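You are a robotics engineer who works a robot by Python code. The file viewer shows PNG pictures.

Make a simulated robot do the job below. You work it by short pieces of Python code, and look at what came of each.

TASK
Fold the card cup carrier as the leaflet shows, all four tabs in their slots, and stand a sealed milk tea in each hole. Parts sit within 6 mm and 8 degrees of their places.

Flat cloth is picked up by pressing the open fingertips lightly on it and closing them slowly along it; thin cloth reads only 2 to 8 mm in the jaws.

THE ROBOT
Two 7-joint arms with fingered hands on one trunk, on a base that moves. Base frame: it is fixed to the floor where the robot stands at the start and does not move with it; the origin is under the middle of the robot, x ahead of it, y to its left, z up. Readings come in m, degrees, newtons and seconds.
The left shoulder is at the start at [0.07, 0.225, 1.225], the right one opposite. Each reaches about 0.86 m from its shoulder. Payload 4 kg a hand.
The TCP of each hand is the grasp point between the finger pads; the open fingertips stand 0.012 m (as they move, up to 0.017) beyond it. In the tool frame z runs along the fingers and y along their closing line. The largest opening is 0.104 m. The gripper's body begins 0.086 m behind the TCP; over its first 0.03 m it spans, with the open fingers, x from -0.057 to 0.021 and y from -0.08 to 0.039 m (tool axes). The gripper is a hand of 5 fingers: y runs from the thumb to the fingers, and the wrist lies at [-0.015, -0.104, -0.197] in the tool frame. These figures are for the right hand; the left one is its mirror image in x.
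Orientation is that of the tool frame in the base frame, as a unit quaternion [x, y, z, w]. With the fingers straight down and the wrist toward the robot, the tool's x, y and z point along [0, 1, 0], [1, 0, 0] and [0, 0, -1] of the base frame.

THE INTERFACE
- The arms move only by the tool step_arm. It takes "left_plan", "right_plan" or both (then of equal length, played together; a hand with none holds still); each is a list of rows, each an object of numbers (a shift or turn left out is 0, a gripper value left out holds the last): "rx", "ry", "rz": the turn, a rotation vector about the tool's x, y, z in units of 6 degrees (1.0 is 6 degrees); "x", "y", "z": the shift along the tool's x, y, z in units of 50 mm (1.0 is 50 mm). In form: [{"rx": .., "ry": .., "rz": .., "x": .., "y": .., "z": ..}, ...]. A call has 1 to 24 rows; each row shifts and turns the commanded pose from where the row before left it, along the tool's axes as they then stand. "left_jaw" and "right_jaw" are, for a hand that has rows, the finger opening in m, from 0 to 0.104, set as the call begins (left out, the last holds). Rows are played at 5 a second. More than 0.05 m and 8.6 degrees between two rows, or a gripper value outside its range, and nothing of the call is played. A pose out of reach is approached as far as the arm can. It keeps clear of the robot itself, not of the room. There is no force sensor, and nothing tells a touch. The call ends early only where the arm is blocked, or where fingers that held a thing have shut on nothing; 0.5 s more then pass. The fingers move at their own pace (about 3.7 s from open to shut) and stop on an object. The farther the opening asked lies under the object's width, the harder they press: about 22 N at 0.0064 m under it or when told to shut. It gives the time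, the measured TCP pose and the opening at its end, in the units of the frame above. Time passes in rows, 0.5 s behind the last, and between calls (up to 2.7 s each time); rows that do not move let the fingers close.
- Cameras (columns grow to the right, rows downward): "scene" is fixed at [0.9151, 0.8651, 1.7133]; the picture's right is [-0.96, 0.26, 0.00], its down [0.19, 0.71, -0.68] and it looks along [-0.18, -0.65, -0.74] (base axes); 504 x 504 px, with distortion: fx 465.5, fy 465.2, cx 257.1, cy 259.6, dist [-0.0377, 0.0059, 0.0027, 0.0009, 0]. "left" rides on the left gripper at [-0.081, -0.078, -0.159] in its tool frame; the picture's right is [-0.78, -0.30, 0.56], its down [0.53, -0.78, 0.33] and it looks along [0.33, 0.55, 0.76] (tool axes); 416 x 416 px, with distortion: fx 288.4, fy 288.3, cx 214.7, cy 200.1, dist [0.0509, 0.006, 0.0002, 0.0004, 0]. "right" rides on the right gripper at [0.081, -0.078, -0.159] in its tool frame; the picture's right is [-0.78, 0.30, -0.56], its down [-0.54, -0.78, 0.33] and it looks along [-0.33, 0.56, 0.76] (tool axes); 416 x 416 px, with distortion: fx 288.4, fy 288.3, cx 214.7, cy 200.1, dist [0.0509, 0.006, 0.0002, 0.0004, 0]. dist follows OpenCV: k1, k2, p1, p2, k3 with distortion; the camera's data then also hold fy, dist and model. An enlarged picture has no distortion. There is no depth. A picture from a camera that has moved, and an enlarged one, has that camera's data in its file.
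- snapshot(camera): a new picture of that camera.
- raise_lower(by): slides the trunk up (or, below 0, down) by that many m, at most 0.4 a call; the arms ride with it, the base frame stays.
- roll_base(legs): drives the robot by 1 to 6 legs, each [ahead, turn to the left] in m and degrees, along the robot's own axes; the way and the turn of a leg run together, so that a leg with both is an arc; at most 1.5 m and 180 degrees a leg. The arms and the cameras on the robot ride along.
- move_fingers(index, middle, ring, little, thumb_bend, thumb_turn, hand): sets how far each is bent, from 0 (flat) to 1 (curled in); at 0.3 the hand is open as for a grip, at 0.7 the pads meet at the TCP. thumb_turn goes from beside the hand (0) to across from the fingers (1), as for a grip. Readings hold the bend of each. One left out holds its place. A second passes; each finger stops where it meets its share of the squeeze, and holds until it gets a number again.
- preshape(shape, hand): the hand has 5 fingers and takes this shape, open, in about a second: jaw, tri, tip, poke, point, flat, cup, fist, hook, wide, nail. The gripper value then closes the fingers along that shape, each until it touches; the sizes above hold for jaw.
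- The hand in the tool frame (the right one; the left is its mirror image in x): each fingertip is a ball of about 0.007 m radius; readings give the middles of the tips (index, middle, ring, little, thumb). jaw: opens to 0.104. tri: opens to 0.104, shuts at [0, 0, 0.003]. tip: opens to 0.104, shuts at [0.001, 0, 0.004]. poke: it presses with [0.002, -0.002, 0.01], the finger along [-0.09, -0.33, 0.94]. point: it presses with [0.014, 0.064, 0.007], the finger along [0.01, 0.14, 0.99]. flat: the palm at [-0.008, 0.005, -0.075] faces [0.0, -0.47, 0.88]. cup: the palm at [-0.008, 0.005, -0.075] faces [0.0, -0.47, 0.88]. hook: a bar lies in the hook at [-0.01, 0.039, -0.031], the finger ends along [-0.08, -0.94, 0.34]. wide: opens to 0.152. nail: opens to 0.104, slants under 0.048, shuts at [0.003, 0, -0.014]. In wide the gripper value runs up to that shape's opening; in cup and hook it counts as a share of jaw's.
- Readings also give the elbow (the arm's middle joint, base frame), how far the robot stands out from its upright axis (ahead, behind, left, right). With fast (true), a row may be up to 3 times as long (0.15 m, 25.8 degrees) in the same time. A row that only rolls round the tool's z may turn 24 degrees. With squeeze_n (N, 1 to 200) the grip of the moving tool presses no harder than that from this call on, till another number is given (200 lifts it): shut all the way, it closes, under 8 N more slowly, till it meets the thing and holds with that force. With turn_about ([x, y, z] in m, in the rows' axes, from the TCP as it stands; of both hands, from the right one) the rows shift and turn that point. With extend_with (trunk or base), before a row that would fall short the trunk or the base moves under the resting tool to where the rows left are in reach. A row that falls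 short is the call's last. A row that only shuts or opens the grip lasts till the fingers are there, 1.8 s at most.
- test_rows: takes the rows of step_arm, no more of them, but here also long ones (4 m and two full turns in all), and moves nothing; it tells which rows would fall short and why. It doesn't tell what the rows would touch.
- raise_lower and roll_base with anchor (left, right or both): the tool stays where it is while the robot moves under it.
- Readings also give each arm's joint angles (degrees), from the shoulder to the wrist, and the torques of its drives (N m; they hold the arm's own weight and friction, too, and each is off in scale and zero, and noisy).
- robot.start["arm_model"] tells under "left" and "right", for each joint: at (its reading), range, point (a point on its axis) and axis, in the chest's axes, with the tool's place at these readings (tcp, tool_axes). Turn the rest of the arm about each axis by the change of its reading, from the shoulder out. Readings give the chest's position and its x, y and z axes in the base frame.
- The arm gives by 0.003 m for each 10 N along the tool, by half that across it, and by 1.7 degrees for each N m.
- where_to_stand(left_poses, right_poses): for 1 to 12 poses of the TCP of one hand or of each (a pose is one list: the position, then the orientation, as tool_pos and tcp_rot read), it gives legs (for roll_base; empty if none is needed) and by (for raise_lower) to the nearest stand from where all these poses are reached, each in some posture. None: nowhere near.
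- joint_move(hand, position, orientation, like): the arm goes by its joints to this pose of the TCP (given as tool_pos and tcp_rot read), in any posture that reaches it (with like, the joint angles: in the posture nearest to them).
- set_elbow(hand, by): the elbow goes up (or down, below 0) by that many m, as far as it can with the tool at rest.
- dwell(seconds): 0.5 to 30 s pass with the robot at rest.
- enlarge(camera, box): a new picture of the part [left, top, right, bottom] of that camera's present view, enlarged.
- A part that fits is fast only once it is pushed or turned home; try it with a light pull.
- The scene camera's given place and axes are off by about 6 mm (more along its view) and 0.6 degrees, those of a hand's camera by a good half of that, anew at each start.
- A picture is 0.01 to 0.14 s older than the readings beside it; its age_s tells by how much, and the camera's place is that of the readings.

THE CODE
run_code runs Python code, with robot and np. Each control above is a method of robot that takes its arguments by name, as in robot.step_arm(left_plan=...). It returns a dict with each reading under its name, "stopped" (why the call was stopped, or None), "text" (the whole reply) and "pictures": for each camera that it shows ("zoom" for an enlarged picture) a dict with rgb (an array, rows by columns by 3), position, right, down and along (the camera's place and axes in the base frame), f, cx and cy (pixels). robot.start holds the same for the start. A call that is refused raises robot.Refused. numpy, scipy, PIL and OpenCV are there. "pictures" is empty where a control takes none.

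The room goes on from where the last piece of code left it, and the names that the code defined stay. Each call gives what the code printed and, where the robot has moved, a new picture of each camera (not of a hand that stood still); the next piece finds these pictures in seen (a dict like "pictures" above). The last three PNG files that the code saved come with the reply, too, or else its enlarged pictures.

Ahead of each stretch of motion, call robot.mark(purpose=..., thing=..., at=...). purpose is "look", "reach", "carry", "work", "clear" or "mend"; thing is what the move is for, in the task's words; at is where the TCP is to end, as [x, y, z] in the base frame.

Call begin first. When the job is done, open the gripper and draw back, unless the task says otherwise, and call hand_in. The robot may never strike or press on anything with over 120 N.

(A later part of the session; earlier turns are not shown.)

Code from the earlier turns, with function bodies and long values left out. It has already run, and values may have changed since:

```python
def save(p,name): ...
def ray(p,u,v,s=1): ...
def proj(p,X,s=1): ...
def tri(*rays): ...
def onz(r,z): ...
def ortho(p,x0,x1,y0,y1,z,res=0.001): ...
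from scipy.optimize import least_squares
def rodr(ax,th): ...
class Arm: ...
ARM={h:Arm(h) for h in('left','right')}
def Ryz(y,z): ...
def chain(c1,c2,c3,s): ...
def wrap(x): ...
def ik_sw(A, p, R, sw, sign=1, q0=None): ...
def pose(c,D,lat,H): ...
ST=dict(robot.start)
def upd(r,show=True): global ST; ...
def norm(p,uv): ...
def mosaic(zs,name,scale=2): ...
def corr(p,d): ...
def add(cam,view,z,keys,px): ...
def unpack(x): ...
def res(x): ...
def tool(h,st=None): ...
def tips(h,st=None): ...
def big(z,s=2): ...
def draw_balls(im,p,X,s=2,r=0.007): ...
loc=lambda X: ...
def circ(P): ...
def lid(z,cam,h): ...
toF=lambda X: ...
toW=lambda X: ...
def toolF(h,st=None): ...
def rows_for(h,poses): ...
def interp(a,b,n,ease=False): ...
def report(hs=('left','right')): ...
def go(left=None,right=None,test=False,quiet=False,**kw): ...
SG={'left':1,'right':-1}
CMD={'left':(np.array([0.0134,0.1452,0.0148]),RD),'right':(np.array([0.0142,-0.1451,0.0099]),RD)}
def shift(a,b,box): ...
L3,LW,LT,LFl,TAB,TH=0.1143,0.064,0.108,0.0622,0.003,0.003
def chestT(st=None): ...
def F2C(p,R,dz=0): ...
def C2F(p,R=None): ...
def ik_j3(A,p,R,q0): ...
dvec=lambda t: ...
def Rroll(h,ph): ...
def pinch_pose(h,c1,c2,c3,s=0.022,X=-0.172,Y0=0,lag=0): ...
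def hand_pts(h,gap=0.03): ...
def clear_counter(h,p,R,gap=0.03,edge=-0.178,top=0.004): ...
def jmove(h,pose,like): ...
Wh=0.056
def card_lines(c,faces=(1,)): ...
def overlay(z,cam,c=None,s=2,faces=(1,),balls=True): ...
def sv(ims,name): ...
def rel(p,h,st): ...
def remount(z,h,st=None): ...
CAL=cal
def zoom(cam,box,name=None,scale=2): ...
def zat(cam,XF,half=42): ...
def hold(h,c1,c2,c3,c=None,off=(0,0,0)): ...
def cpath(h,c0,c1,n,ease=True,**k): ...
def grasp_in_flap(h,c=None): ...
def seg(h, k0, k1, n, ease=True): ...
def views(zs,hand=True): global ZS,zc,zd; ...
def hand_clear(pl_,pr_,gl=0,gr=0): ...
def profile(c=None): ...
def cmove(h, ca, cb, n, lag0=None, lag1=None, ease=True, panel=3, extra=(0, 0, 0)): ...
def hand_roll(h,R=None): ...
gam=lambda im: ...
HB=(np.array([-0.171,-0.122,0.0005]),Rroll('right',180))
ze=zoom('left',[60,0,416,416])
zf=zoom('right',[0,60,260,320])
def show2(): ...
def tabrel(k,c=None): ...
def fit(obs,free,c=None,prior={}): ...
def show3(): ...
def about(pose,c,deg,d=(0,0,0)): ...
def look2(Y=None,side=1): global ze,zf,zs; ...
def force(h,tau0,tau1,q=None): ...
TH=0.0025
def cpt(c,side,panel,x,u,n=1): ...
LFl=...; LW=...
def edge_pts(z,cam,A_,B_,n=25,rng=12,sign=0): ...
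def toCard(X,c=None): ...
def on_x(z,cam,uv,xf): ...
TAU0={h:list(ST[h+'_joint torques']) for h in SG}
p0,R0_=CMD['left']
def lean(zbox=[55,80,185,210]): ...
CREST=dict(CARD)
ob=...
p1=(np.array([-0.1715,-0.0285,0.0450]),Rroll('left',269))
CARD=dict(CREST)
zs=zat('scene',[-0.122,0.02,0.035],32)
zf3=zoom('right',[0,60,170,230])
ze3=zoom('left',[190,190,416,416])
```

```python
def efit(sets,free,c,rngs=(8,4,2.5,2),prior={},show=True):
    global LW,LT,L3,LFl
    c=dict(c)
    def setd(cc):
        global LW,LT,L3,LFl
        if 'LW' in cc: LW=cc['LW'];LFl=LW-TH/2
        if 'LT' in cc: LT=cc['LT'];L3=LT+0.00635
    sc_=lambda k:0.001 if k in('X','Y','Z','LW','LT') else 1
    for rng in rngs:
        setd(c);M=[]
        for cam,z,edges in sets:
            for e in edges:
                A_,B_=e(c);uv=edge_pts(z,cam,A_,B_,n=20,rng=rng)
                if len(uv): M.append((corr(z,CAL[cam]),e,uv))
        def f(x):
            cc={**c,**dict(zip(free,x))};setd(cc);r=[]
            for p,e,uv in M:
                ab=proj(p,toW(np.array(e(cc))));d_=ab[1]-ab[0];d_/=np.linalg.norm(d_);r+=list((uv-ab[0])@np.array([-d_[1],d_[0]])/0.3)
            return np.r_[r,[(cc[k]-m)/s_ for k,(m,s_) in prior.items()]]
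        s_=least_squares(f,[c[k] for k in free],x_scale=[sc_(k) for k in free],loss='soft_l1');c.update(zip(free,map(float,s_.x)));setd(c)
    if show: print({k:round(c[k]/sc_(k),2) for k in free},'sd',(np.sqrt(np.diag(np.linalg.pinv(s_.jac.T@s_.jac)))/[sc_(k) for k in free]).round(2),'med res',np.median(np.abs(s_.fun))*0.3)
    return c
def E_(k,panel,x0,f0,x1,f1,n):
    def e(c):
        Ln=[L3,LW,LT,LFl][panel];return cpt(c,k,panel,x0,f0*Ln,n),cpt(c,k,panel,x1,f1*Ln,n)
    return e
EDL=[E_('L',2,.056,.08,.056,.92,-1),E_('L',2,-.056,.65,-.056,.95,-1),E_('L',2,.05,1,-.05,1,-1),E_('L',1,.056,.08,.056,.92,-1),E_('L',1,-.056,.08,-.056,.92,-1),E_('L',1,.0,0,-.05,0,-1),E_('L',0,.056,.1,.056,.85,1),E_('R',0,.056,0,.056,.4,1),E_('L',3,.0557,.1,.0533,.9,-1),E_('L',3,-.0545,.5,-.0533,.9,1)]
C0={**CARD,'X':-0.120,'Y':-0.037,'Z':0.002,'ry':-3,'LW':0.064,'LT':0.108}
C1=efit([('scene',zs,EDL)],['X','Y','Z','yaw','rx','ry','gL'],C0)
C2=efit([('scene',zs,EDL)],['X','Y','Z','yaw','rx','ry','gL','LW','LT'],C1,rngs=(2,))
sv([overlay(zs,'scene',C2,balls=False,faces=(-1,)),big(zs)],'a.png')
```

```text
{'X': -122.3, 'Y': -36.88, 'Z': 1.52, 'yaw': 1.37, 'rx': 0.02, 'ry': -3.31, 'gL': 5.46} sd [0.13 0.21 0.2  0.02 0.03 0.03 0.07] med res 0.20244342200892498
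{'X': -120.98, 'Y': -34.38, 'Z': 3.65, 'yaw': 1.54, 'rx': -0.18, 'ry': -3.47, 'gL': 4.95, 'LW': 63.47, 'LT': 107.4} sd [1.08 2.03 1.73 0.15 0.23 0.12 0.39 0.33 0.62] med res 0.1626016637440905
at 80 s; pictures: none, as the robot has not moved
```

View /workdir/runs/start0/a.png

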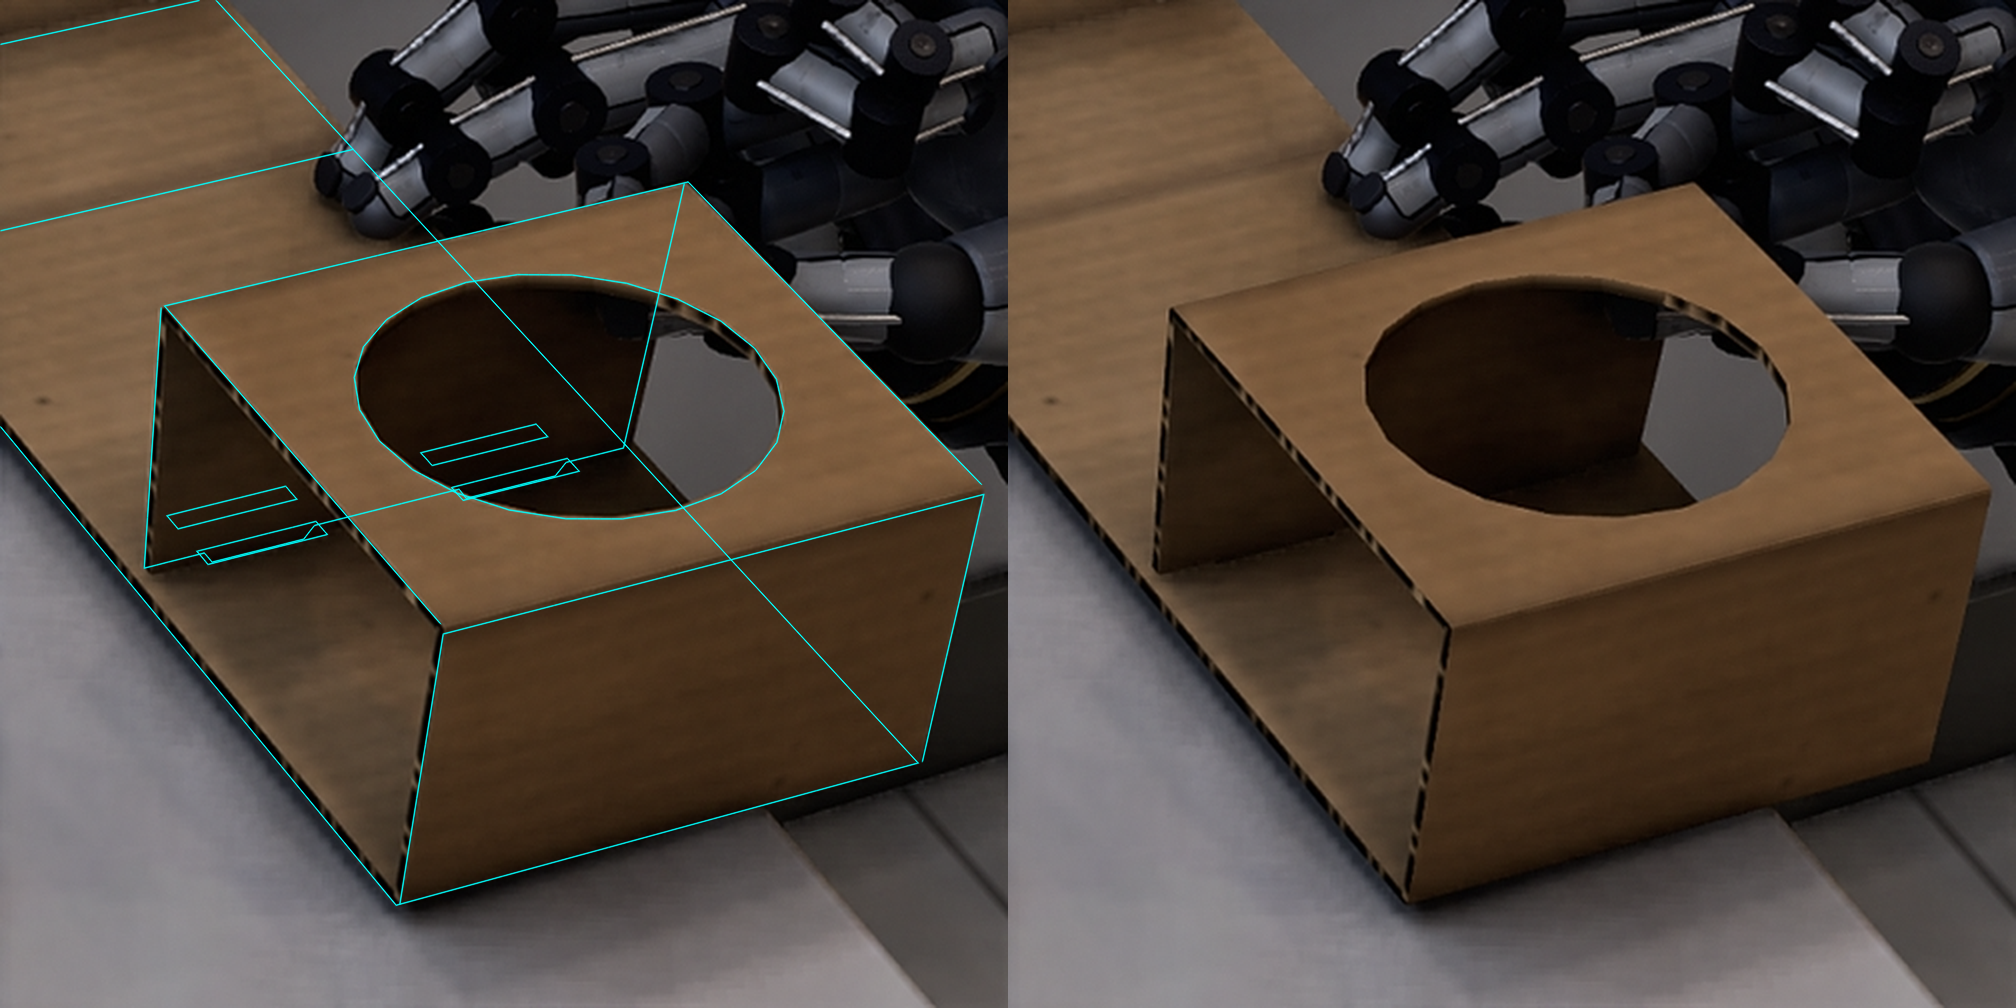

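```python
LW,LT=0.0638,0.1078;L3=LT+0.00635;LFl=LW-TH/2
CARD={k:v for k,v in C1.items() if k not in('LW','LT')}
def Rpy(h,roll,pitch,yaw): return rodr([0,0,1],np.radians(yaw))@rodr([0,1,0],np.radians(pitch))@Rroll(h,roll)
def tip_pose(h,tipmid,R,gap): return (np.array(tipmid)-R@np.array([0,gap/2+0.0072,0.004]),R)
for pitch,yaw,Yt in ((30,25,-0.082),(30,25,-0.072),(30,35,-0.072),(35,35,-0.066),(25,30,-0.074)):
    ps=tip_pose('right',[-0.142,Yt,0.0095],Rpy('right',180,pitch,yaw),0.055)
    H=hand_pts('right',0.055);X=ps[0]+H[:,:3]@ps[1].T
    q,e=ik_j3(ARM['right'],*F2C(*ps),ST['right_joint angles'])
    print(pitch,yaw,Yt,hand_clear(CMD['left'],ps,0,0.055),'thumb',(X[[2,10,11,12]]*1000).round().tolist(),'ring',(X[[7,8,9]]*1000).round().tolist(),'cam',(X[20]*1000).round(),q.round())
```

```text
30 25 -0.082 (0.015, (np.int64(4), np.int64(5))) thumb [[-175.0, -97.0, -51.0], [-194.0, -106.0, -52.0], [-219.0, -116.0, -39.0], [-243.0, -125.0, -13.0]] ring [[-161.0, -122.0, 15.0], [-164.0, -141.0, 16.0], [-178.0, -128.0, -1.0]] cam [-360.  -94.   -4.] [ 25.  34. -79.  77.  79.  50. -32.]
30 25 -0.072 (0.006, (np.int64(4), np.int64(5))) thumb [[-175.0, -87.0, -51.0], [-194.0, -96.0, -52.0], [-219.0, -106.0, -39.0], [-243.0, -115.0, -13.0]] ring [[-161.0, -112.0, 15.0], [-164.0, -131.0, 16.0], [-178.0, -118.0, -1.0]] cam [-360.  -84.   -4.] [ 25.  33. -79.  77.  80.  50. -33.]
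30 35 -0.072 (0.011, (np.int64(4), np.int64(5))) thumb [[-171.0, -93.0, -51.0], [-189.0, -105.0, -52.0], [-212.0, -119.0, -39.0], [-234.0, -132.0, -13.0]] ring [[-154.0, -114.0, 15.0], [-153.0, -134.0, 16.0], [-169.0, -124.0, -1.0]] cam [-355. -122.   -4.] [ 28.  35. -79.  74.  64.  46. -16.]
35 35 -0.066 (0.005, (np.int64(4), np.int64(5))) thumb [[-176.0, -90.0, -47.0], [-193.0, -102.0, -47.0], [-216.0, -115.0, -31.0], [-236.0, -127.0, -4.0]] ring [[-153.0, -108.0, 17.0], [-153.0, -127.0, 20.0], [-170.0, -118.0, 4.0]] cam [-355. -116.   14.] [ 29.  37. -79.  79.  71.  39. -23.]
25 30 -0.074 (0.011, (np.int64(3), np.int64(5))) thumb [[-168.0, -89.0, -54.0], [-187.0, -100.0, -57.0], [-212.0, -112.0, -46.0], [-237.0, -124.0, -23.0]] ring [[-158.0, -115.0, 12.0], [-159.0, -135.0, 12.0], [-173.0, -123.0, -5.0]] cam [-356. -104.  -21.] [ 26.  31. -79.  69.  66.  54. -20.]
at 80 s; pictures: none, as the robot has not moved
```

```python
def card_clear(h,ps,gap,c=None,skip=()):
    c=c or CARD;H=hand_pts(h,gap);X=ps[0]+H[:,:3]@ps[1].T;best=(9,)
    for k in 'LR':
        for pn,Ln in enumerate([L3,LW,LT,LFl]):
            o=cpt(c,k,pn,0,0,0);M=np.c_[cpt(c,k,pn,1,0,0)-o,cpt(c,k,pn,0,1,0)-o,(cpt(c,k,pn,0,0,1)-o)/(TH/2)];Lc=(X-o)@M
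            d_=np.linalg.norm(np.c_[np.maximum(np.abs(Lc[:,0])-Wh,0),np.maximum(np.abs(Lc[:,1]-Ln/2)-Ln/2,0),np.maximum(np.abs(Lc[:,2])-TH/2,0)],axis=1)-H[:,3]
            d_[list(skip)]=9
            if d_.min()<best[0]: best=(round(float(d_.min()),4),k+str(pn),int(d_.argmin()))
    dx=-0.149-X[:,0];dz=X[:,2];d_=np.where((dx>0)&(dz>0),np.hypot(dx,dz),np.maximum(dx,dz))-H[:,3];d_[list(skip)]=9
    return best,(round(float(d_.min()),4),int(d_.argmin()))
for pitch,yaw,Yt in ((45,25,-0.076),(45,35,-0.072),(50,35,-0.072),(50,25,-0.078),(55,35,-0.07),(50,45,-0.066)):
    ps=tip_pose('right',[-0.140,Yt,0.0095],Rpy('right',180,pitch,yaw),0.045)
    q,e=ik_j3(ARM['right'],*F2C(*ps),ST['right_joint angles'])
    print(pitch,yaw,Yt,hand_clear(CMD['left'],ps,0,0.045),card_clear('right',ps,0.045,CREST,skip=(0,1)),q.round())
```

```text
45 25 -0.076 (0.011, (np.int64(4), np.int64(5))) ((0.005, 'R0', 9), (0.0161, 7)) [ 30.  40. -79.  92. 109.  37. -58.]
45 35 -0.072 (0.011, (np.int64(4), np.int64(5))) ((0.005, 'R0', 9), (0.0141, 9)) [ 32.  42. -79.  88.  91.  27. -39.]
50 35 -0.072 (0.012, (np.int64(4), np.int64(5))) ((0.0092, 'R0', 9), (0.017, 9)) [ 34.  43. -79.  92. 106.  23. -53.]
50 25 -0.078 (0.014, (np.int64(4), np.int64(5))) ((0.0092, 'R0', 9), (0.0182, 7)) [ 31.  41. -79.  95. 121.  35. -68.]
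55 35 -0.07 (0.012, (np.int64(4), np.int64(5))) ((0.0134, 'R0', 9), (0.02, 9)) [ 36.  44. -79.  95. 127.  21. -72.]
50 45 -0.066 (0.01, (np.int64(4), np.int64(5))) ((0.0092, 'R0', 9), (0.0129, 9)) [ 37.  43. -79.  87.  68.  15. -15.]
at 80 s; pictures: none, as the robot has not moved
```

```python
gp=0.045
t0=CMD['right'][0]+CMD['right'][1]@np.array([0,gp/2+0.0072,0.004]);t1=np.array([-0.140,-0.077,0.0095])
pl=[]
for s in np.linspace(0,1,11)[1:]:
    t=t0+(t1-t0)*s;t[2]=t0[2]+(0.016-t0[2])*s**2
    pl.append(tip_pose('right',t,Rpy('right',180,50*s,30*s),gp))
HD=tip_pose('right',t1,Rpy('right',180,50,30),gp)
pl+=[(HD[0]+[0,0,0.002],HD[1]),(HD[0]+[0,0,-0.002],HD[1])]
cl=[card_clear('right',p,gp,CREST,skip=(0,1)) for p in pl];print(cl,[hand_clear(CMD['left'],p,0,gp)[0] for p in pl])
if min(c[0][0] for c in cl)>0.002 and min(c[1][0] for c in cl)>0.003:
    robot.mark(purpose='mend',thing='base of the card cup carrier',at=toW(HD[0]).tolist())
    r=go(right=[CMD['right']]+pl,right_jaw=gp)
    print(ST['right_fingertips']);CARD=dict(CREST);look2()
```

```text
[((0.0191, 'R0', 7), (0.0135, 2)), ((0.0186, 'R0', 7), (0.016, 2)), ((0.0173, 'R0', 9), (0.0182, 2)), ((0.0155, 'R0', 9), (0.0203, 2)), ((0.0139, 'R0', 9), (0.022, 2)), ((0.0127, 'R0', 9), (0.0233, 2)), ((0.0122, 'R0', 9), (0.0241, 2)), ((0.0127, 'R0', 9), (0.0245, 2)), ((0.0142, 'R0', 9), (0.0243, 2)), ((0.0147, 'R0', 2), (0.0235, 2)), ((0.0112, 'R0', 9), (0.0201, 7)), ((0.0072, 'R0', 9), (0.0161, 7))] [0.031, 0.029, 0.027, 0.026, 0.025, 0.021, 0.018, 0.016, 0.014, 0.014, 0.014, 0.014]
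left pos [-172.5  -27.3   45.2] err [-1.   1.2  0.2] rot err [-0.1 -0.3  0.1] gap 0.0 bend [0.7, 0.71, 1.0, 1.0, 0.7, 1.0]
   q [29.7, 24.4, -82.5, 89.1, 98.4, 37.6, -148.3] tau [8.69, -0.11, 3.4, 6.62, -0.2, 0.1, 0.22]
   tips [[-168.5, -34.1, 37.2], [-168.9, -32.1, 52.0], [-238.1, -23.0, 70.4], [-242.1, -21.2, 80.9], [-169.8, -20.6, 45.3]]
right pos [-161.   -87.7   -5.7] err [1.  1.9 2.8] rot err [ 0.1 -0.4  0.3] gap 0.0458 bend [0.52, 0.52, 0.95, 0.96, 0.52, 1.0]
   q [35.5, 42.5, -83.5, 93.3, 114.6, 30.7, -59.2] tau [10.33, 3.5, 6.19, 1.11, 0.0, 0.2, -0.04]
   tips [[-144.5, -67.4, 11.7], [-134.9, -80.9, 12.3], [-183.4, -129.2, 31.5], [-183.3, -142.3, 35.6], [-178.8, -98.1, -27.1]]
chest z 1.2937 clock 84.6
[[0.0092, 0.0299, 0.0026], [-0.0073, 0.0314, 0.0031], [-0.0246, -0.0066, -0.0544], [-0.036, -0.0089, -0.0617], [0.0001, -0.0296, 0.0029]]
at 85 s; pictures: scene, right, b.png, a.png
```

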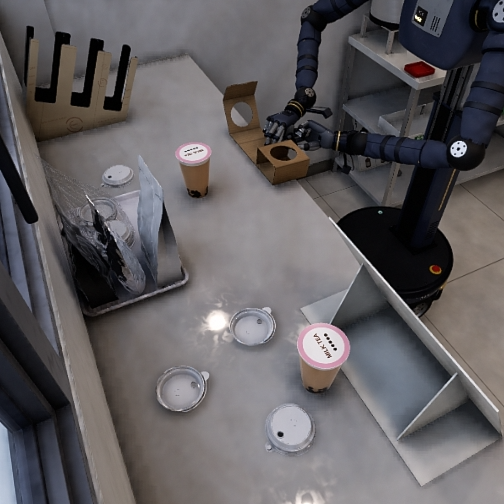

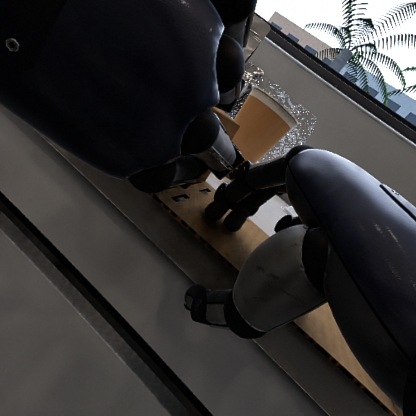

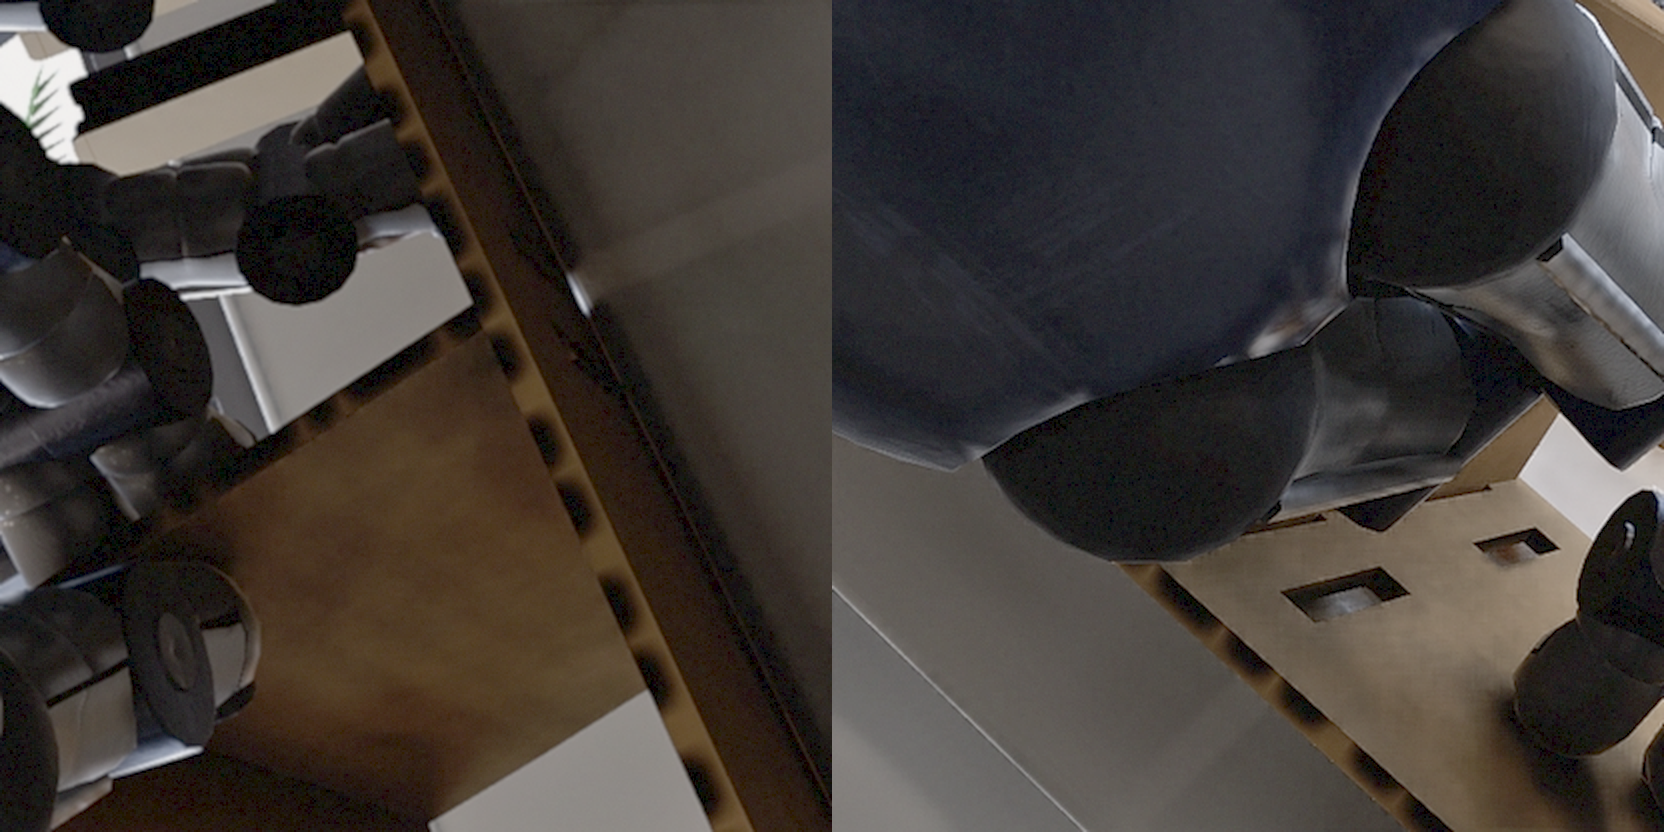

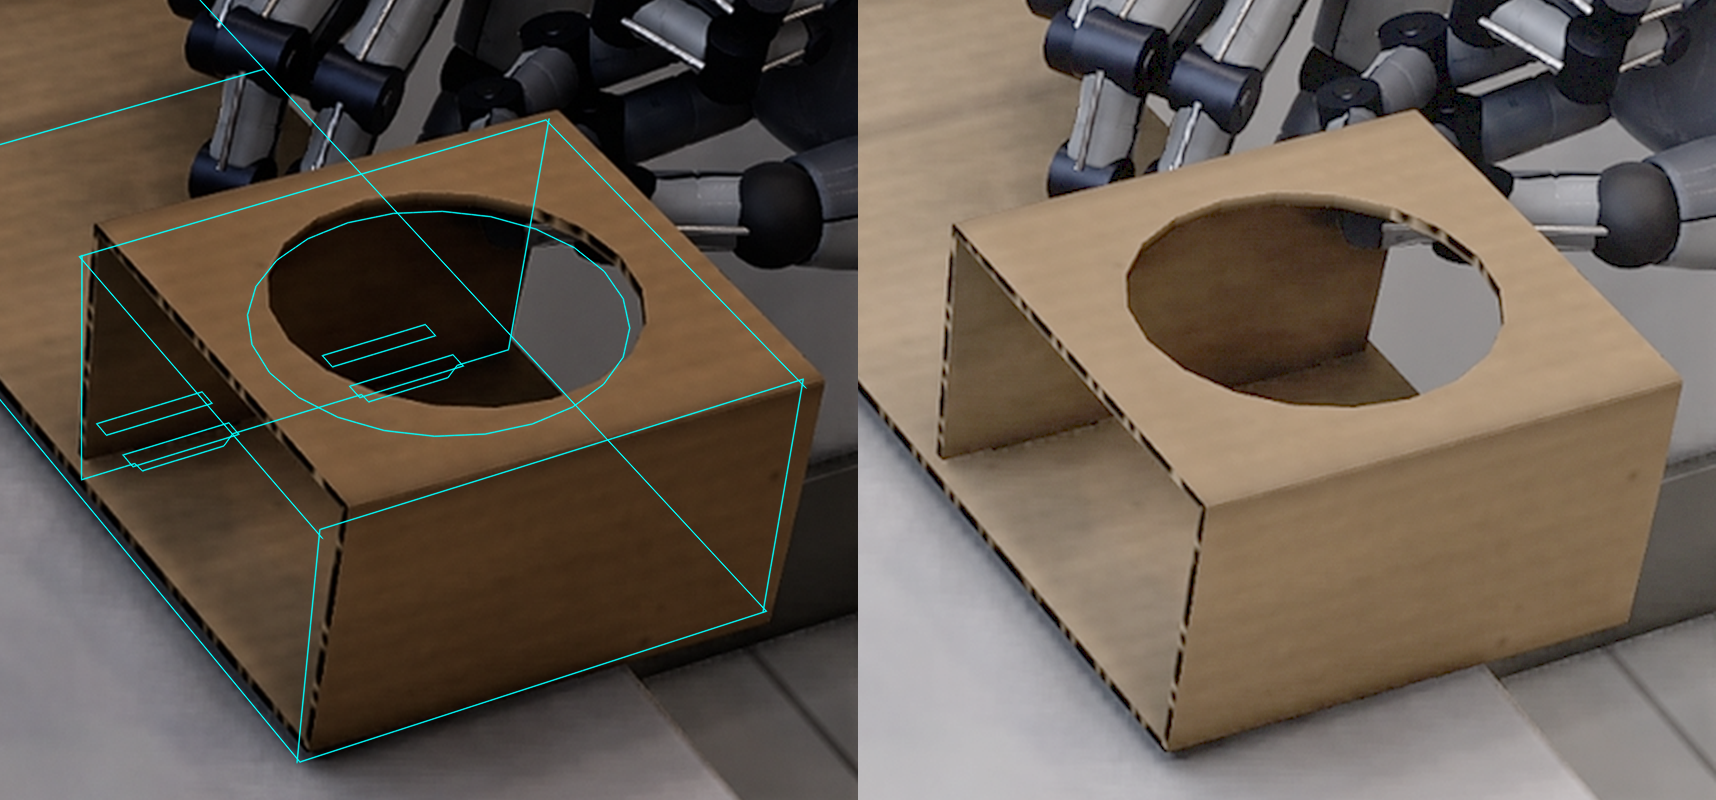

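```python
TR=list(ST['right_joint torques'])
robot.mark(purpose='mend',thing='left tabs of the card cup carrier',at=toW([-0.171,-0.028,0.056]).tolist())
def mv(h,d,n,roll=0): 
    p,R=CMD[h];return interp(CMD[h],(p+np.array(d),rodr([1,0,0],SG[h]*np.radians(roll))@R),n)
r=go(left=mv('left',[0.0005,0.001,0.009],6),right=mv('right',[0,0,-0.004],6))
print(force('left',TAU0['left'],ST['left_joint torques']),force('right',TR,ST['right_joint torques']))
look2()
```

```text
left pos [-172.9  -27.9   53.2] err [-1.9 -0.4 -0.8] rot err [-0.1 -0.1 -0. ] gap 0.0 bend [0.7, 0.71, 1.0, 1.0, 0.7, 1.0]
   q [29.8, 24.9, -81.9, 90.8, 100.4, 37.0, -150.4] tau [9.78, -0.73, 4.62, 8.07, -0.52, 0.44, 0.04]
   tips [[-168.6, -34.1, 43.9], [-169.6, -32.7, 62.2], [-238.4, -23.4, 78.7], [-242.3, -21.6, 89.2], [-170.6, -21.2, 52.7]]
right pos [-160.9  -87.8   -6.1] err [1.1 1.8 6.4] rot err [ 0.1 -0.9  0.2] gap 0.045 bend [0.52, 0.52, 0.95, 0.96, 0.52, 1.0]
   q [35.2, 42.5, -83.3, 93.1, 113.4, 30.7, -58.3] tau [9.09, 4.59, 4.55, 0.42, 0.22, -0.13, -0.16]
   tips [[-144.5, -67.5, 11.4], [-133.7, -81.0, 10.5], [-183.6, -129.3, 30.9], [-183.5, -142.4, 35.0], [-178.6, -98.2, -27.7]]
chest z 1.2936 clock 87.0
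[-1.  -1.1  0.7] [-1.9 -1.5 -1.7]
at 87 s; pictures: scene, left, b.png, a.png
```

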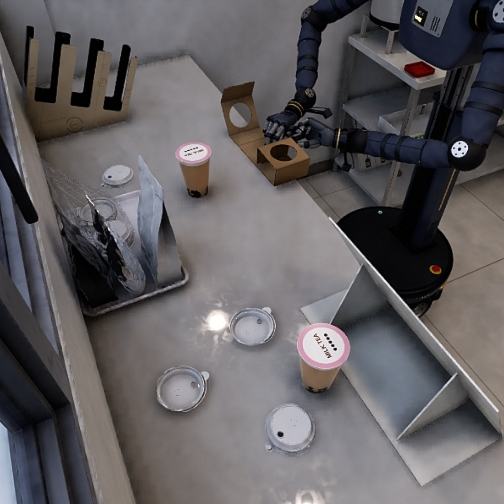

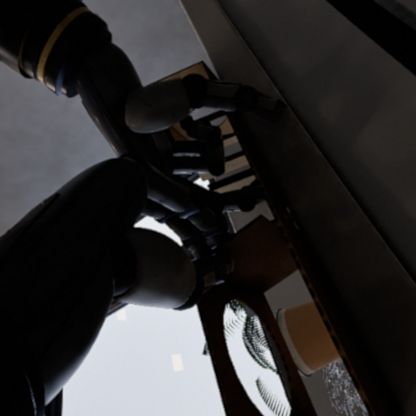

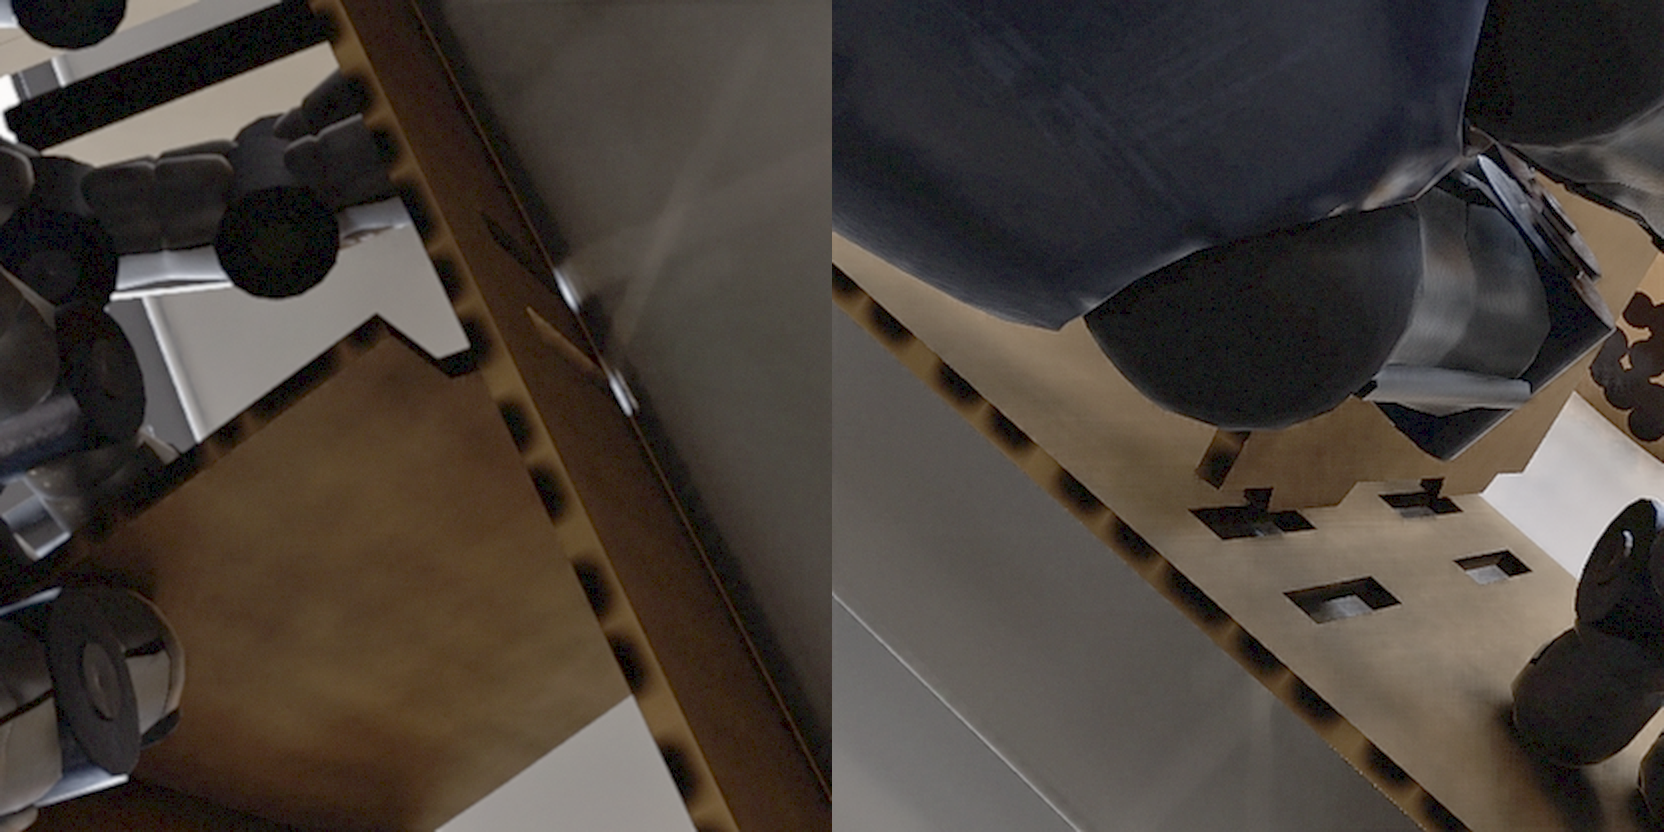

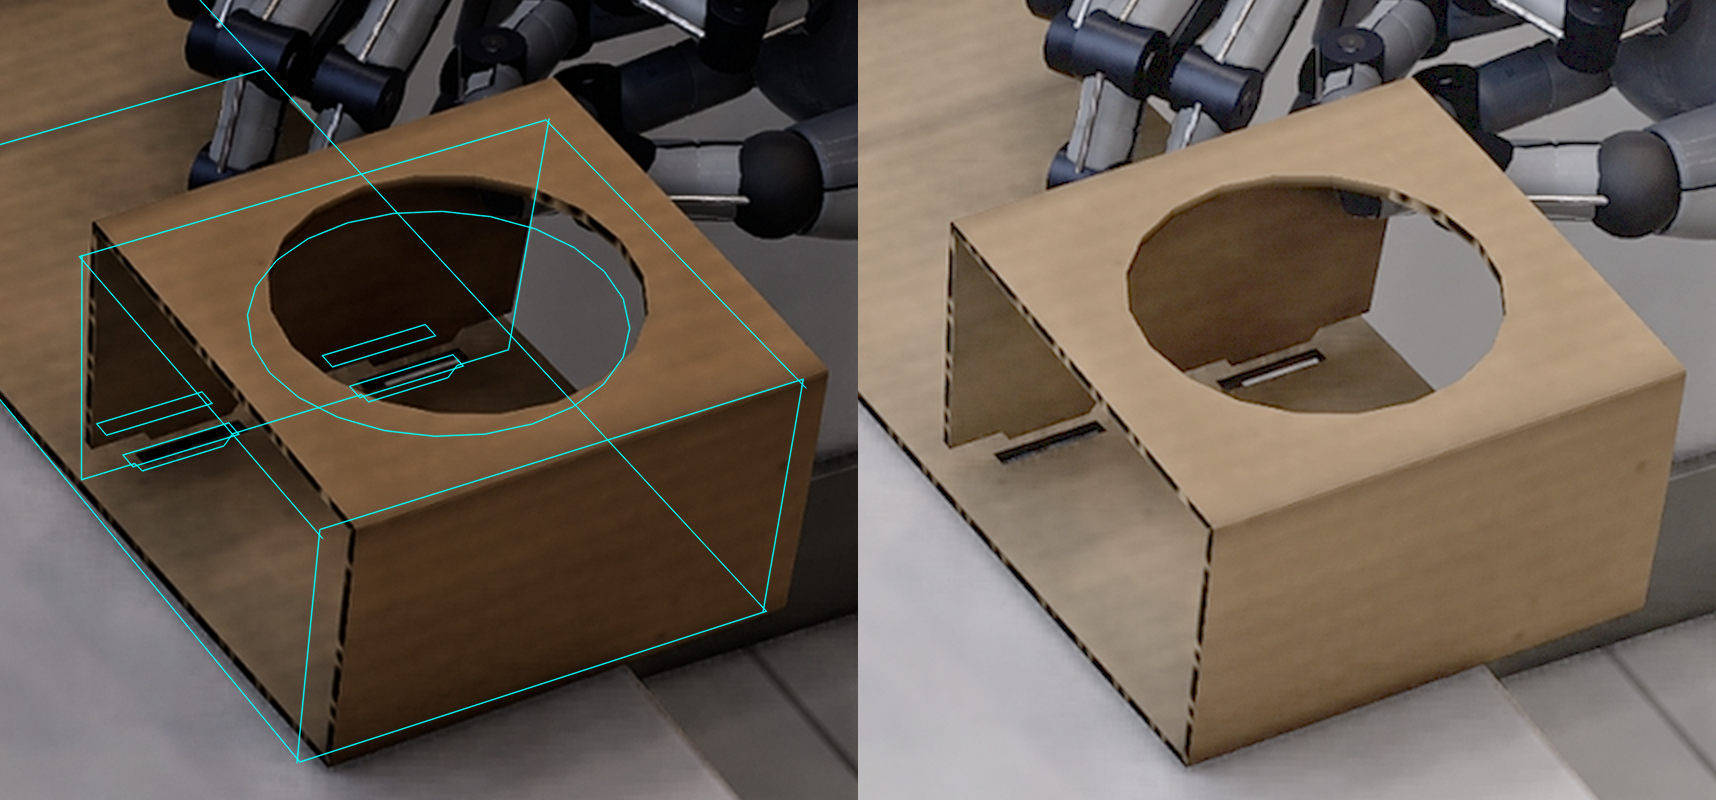

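```python
CARD.pop('gL',None);CARD.update(L1=87,L2=91,L3=85)
ob=[('scene',zs,('L',0,.041,.0087),(293,613)),('scene',zs,('L',0,.015,.0087),(398,579)),('scene',zs,('L',0,-.041,.0087),(619,508)),('scene',zs,('L',3,.053,LFl),(243,598)),('scene',zs,('L',3,-.053,LFl),(663,461)),
('scene',zs,('L',2,.056,LT,-1),(244,371)),('scene',zs,('L',2,-.056,LT,-1),(704,228)),('scene',zs,('L',2,.056,0,-1),(505,678)),('scene',zs,('L',2,-.056,0,-1),(977,518)),('scene',zs,('L',1,.056,0,-1),(482,916)),('scene',zs,('L',1,-.056,0,-1),(936,754)),
('right',zf,('R',0,-.041,.004),(450,592)),('right',zf,('R',0,-.041,.0087),(483,623)),('right',zf,('R',0,-.015,.0087),(570,603)),('right',zf,('R',0,-.015,.004),(538,575)),('right',zf,('R',0,.041,.0087),(702,572)),('right',zf,('L',0,-.041,.0087),(356,511)),('right',zf,('L',3,-.053,LFl,-1),(385,488)),('right',zf,('L',3,.053,LFl,-1),(691,471)),
('left',ze,('L',3,-.053,LFl,-1),(377,314)),('left',ze,('L',3,-.04,LFl,-1),(439,359)),('left',ze,('L',0,-.041,.004,-1),(528,306))]
F9=['X','Y','Z','yaw','rx','ry','L1','L2','L3']
CARD=fit(ob,F9);profile();tabrel('L');grasp_in_flap('left')
T={**CARD,'L3':90.5,'L2':86.3,'L1':92.9};tabrel('L',T)
pl=cmove('left',CARD,T,5);print(pl[-1][0],hand_roll('left',pl[-1][1]),hand_clear(pl[-1],toolF('right'),0,gp))
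r=go(left=pl);CARD=T
look2()
```

```text
{'X': -124.1, 'Y': -35.8, 'Z': 0.9, 'yaw': 3.1, 'rx': -0.0, 'ry': -0.0, 'L1': 85.4, 'L2': 92.8, 'L3': 83.5, 'R1': 55, 'R2': 58, 'R3': 0} res px [ 1.  1.  1.  1. -0. -1. -3. -1. -2. -2.  2.  0.  3. -2. -1. -1.  1. -1. -3.  0.  0.  2. -1.  1.  2.  2.  0.  1.  1.  1. -1. -0. -2. -2.  1. -1. -2.
 -0.  2. -1.  1. -0. -2.  1. -1.  1. -2.  1.  1. -1.] cam [-0.3957  0.246  -0.5739  0.2338  0.1743 -0.1567]
L [[-31.1, 2.2], [76.5, 2.1], [83.8, 65.5], [-23.7, 72.5], [-33.0, 7.8]]
R [[-43.8, 2.2], [-151.5, 2.2], [-215.2, 2.2], [-272.2, 93.6], [-246.7, 153.8]]
L tab tip: from centre 4.4 (slot 6.35), over base underside 6.9
left tips in flap (x,u,n) [[-44.3, 29.7, -5.4], [-45.2, 11.4, -6.7], [-45.6, 19.1, 6.1]] tcp [-48.2  19.6  -0.4]
L tab tip: from centre 5.6 (slot 6.35), over base underside 5.7
[-0.1707 -0.0328  0.0533] 276.94643628212407 (0.01, (np.int64(4), np.int64(5)))
left pos [-171.8  -32.6   51.2] err [-1.1  0.2 -2.1] rot err [ 0.   0.1 -0. ] gap 0.0 bend [0.7, 0.71, 1.0, 1.0, 0.7, 1.0]
   q [31.1, 24.6, -82.2, 93.1, 113.4, 35.7, -167.6] tau [10.1, -0.28, 4.82, 8.06, -0.55, 0.14, 0.06]
   tips [[-167.6, -37.4, 41.1], [-169.0, -37.8, 59.7], [-237.0, -31.7, 77.8], [-240.9, -31.4, 88.4], [-169.5, -25.9, 51.6]]
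right pos [-160.7  -87.5   -6.6] err [1.2 2.2 5.9] rot err [ 0.1 -0.9  0.2] gap 0.0454 bend [0.53, 0.52, 0.95, 0.96, 0.52, 1.0]
   q [35.3, 42.4, -83.3, 93.1, 113.4, 30.7, -58.4] tau [8.35, 4.0, 3.48, 0.65, 0.45, -0.19, -0.18]
   tips [[-144.9, -67.2, 10.1], [-134.3, -82.9, 10.0], [-183.5, -128.9, 30.4], [-183.4, -142.0, 34.5], [-178.4, -97.8, -28.2]]
chest z 1.2936 clock 88.5
at 88 s; pictures: scene, left, b.png, a.png
```

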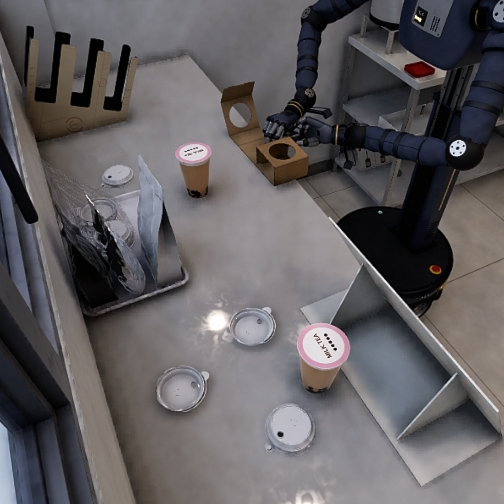

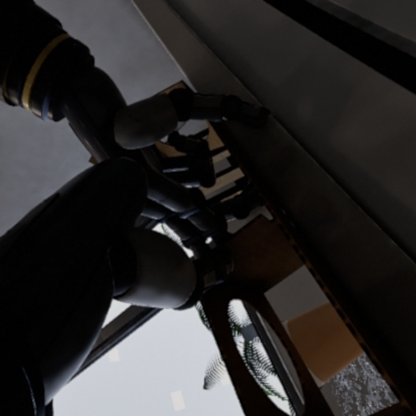

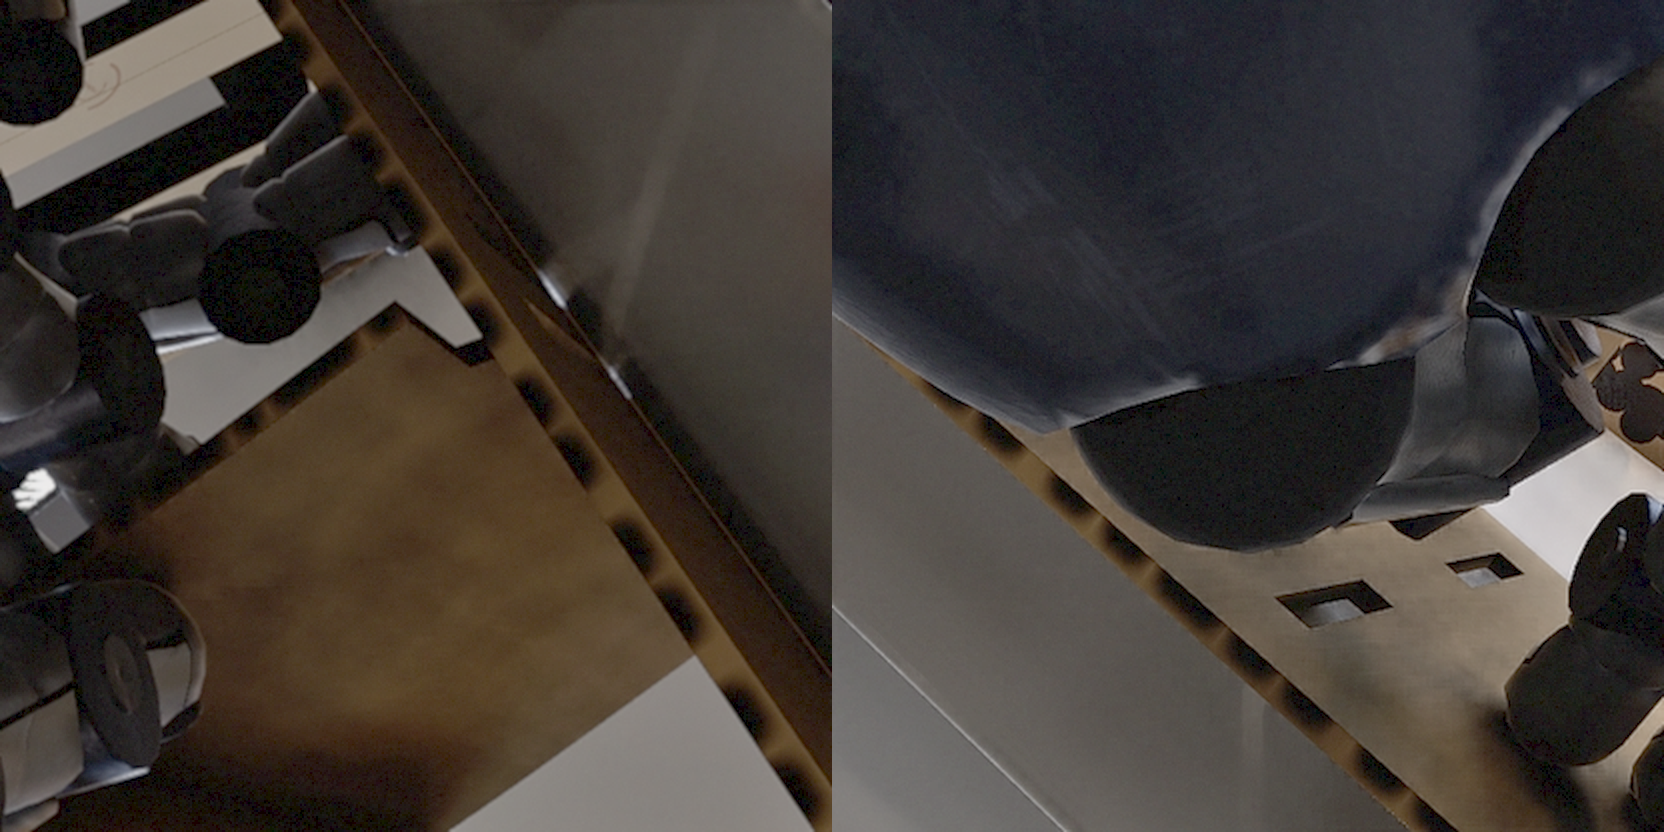

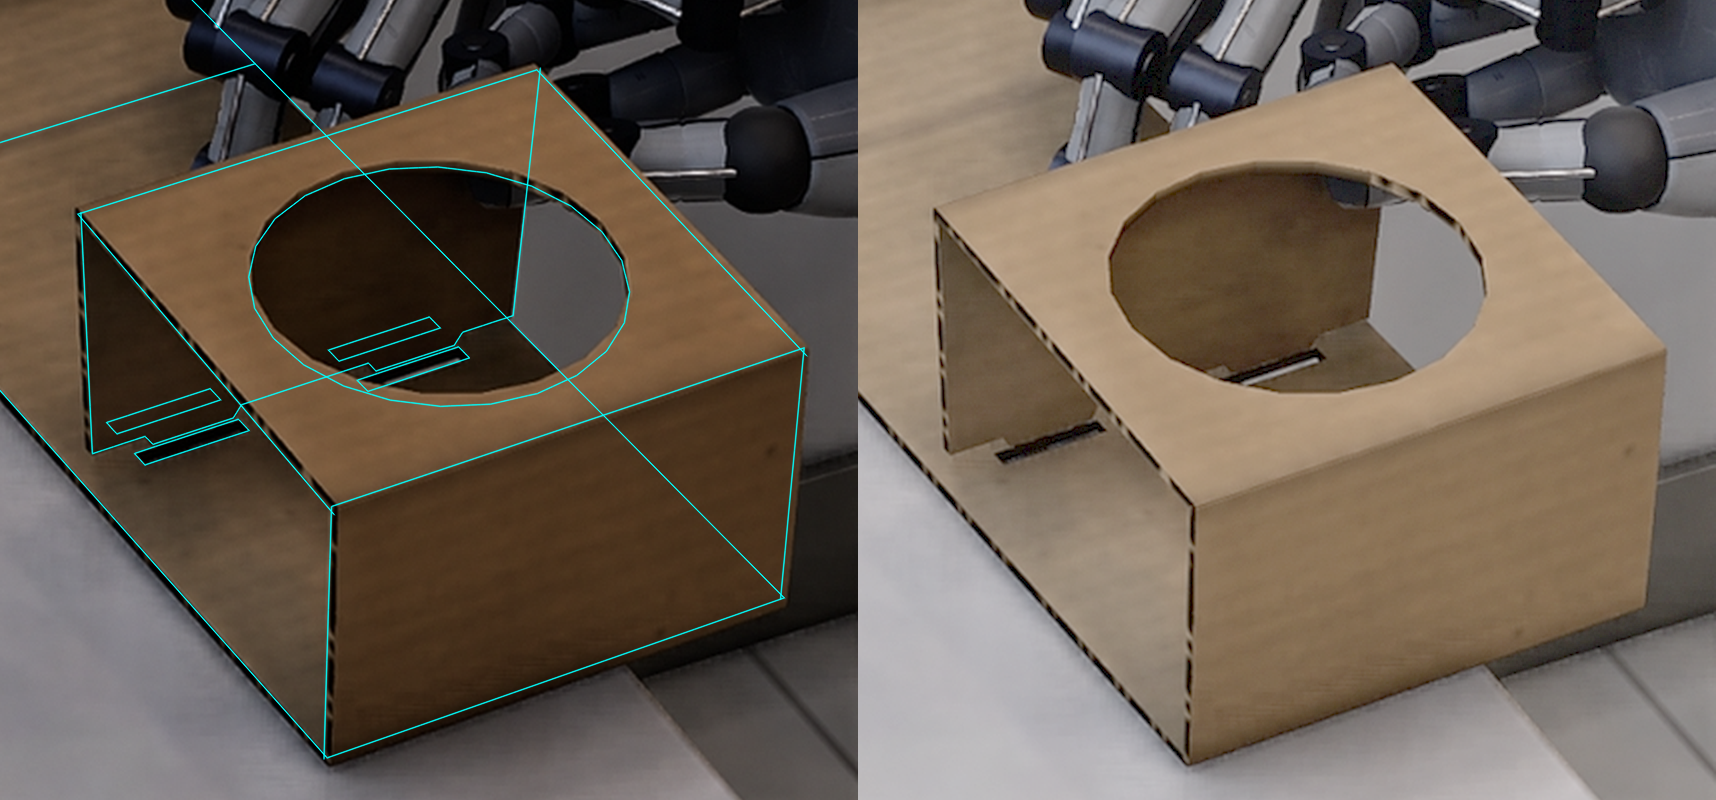

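```python
ob=[('scene',zs,('L',0,.041,.0087),(293,613)),('scene',zs,('L',0,.015,.0087),(398,579)),('scene',zs,('L',0,-.041,.0087),(619,508)),('scene',zs,('L',3,.053,LFl),(242,605)),('scene',zs,('L',3,-.053,LFl),(661,468)),
('scene',zs,('L',2,.056,LT,-1),(226,356)),('scene',zs,('L',2,-.056,LT,-1),(684,213)),('scene',zs,('L',2,.056,0,-1),(487,653)),('scene',zs,('L',2,-.056,0,-1),(957,495)),('scene',zs,('L',1,.056,0,-1),(482,916)),('scene',zs,('L',1,-.056,0,-1),(936,754)),
('right',zf,('R',0,-.041,.004),(443,596)),('right',zf,('R',0,-.041,.0087),(476,628)),('right',zf,('R',0,-.015,.0087),(562,607)),('right',zf,('R',0,-.015,.004),(530,579)),('right',zf,('R',0,.041,.0087),(692,574)),
('left',ze,('L',3,-.053,LFl,-1),(395,301)),('left',ze,('L',3,-.04,LFl,-1),(455,347)),('left',ze,('L',0,-.041,.004,-1),(525,298))]
CARD=fit(ob,F9);profile();tabrel('L');grasp_in_flap('left')
```

```text
{'X': -123.9, 'Y': -35.6, 'Z': 0.8, 'yaw': 3.3, 'rx': 0.2, 'ry': -0.1, 'L1': 91.9, 'L2': 86.4, 'L3': 90.6, 'R1': 55, 'R2': 58, 'R3': 0} res px [ 1.  3.  0.  2. -1.  1. -2. -1. -1. -2.  1.  0.  2. -1. -2.  0.  1. -1. -1. -1.  1.  1. -2.  1.  1.  1.  0. -0.  0. -0.  0. -1.  1.  0.  2.  0. -3.
 -1. -1.  1.  0. -1. -2.  1.] cam [-0.1896  0.2508  0.0491 -0.1595 -0.6012  0.3881]
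L [[-31.0, 2.0], [76.7, 2.3], [75.8, 66.1], [-31.7, 71.3], [-32.7, 6.0]]
R [[-43.6, 2.0], [-151.3, 1.7], [-214.9, 1.5], [-272.2, 92.7], [-246.9, 153.0]]
L tab tip: from centre 4.6 (slot 6.35), over base underside 5.2
left tips in flap (x,u,n) [[-43.6, 30.3, -4.4], [-45.1, 11.7, -5.1], [-44.9, 19.6, 7.0]] tcp [-47.6  20.1   0.5]
at 88 s; pictures: none, as the robot has not moved
```

```python
p0,R0_=CMD['left']
r=go(left=[(p0+np.array(d_),R0_) for d_ in ([0,0.0012,0],[0,0.0021,-0.0005],[0,0.0021,-0.002],[0,0.002,-0.0035],[0,0.0018,-0.005])])
CARD.update(L3=89.2,L2=90,L1=90);look2()
```

```text
left pos [-172.8  -32.1   48.8] err [-2.1 -1.1  0.5] rot err [ 0.   0.1 -0. ] gap 0.0 bend [0.7, 0.71, 1.0, 1.0, 0.7, 1.0]
   q [30.8, 24.6, -82.2, 92.4, 112.1, 35.6, -166.4] tau [8.83, 0.63, 4.43, 5.9, -0.25, 0.21, 0.16]
   tips [[-168.6, -36.9, 38.7], [-169.7, -38.0, 57.0], [-238.1, -31.2, 75.4], [-241.9, -30.9, 86.0], [-170.5, -25.4, 49.2]]
right pos [-160.4  -87.2   -6.6] err [1.6 2.4 5.9] rot err [ 0.2 -0.8  0.2] gap 0.0461 bend [0.53, 0.53, 0.95, 0.96, 0.52, 1.0]
   q [35.3, 42.4, -83.3, 93.1, 113.7, 30.7, -58.5] tau [8.24, 4.11, 3.33, 0.42, 0.24, -0.37, -0.1]
   tips [[-143.1, -66.7, 9.5], [-133.9, -82.7, 9.9], [-183.1, -128.7, 30.4], [-183.0, -141.8, 34.5], [-178.1, -97.5, -28.1]]
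chest z 1.2936 clock 89.7
at 90 s; pictures: scene, left, b.png, a.png
```

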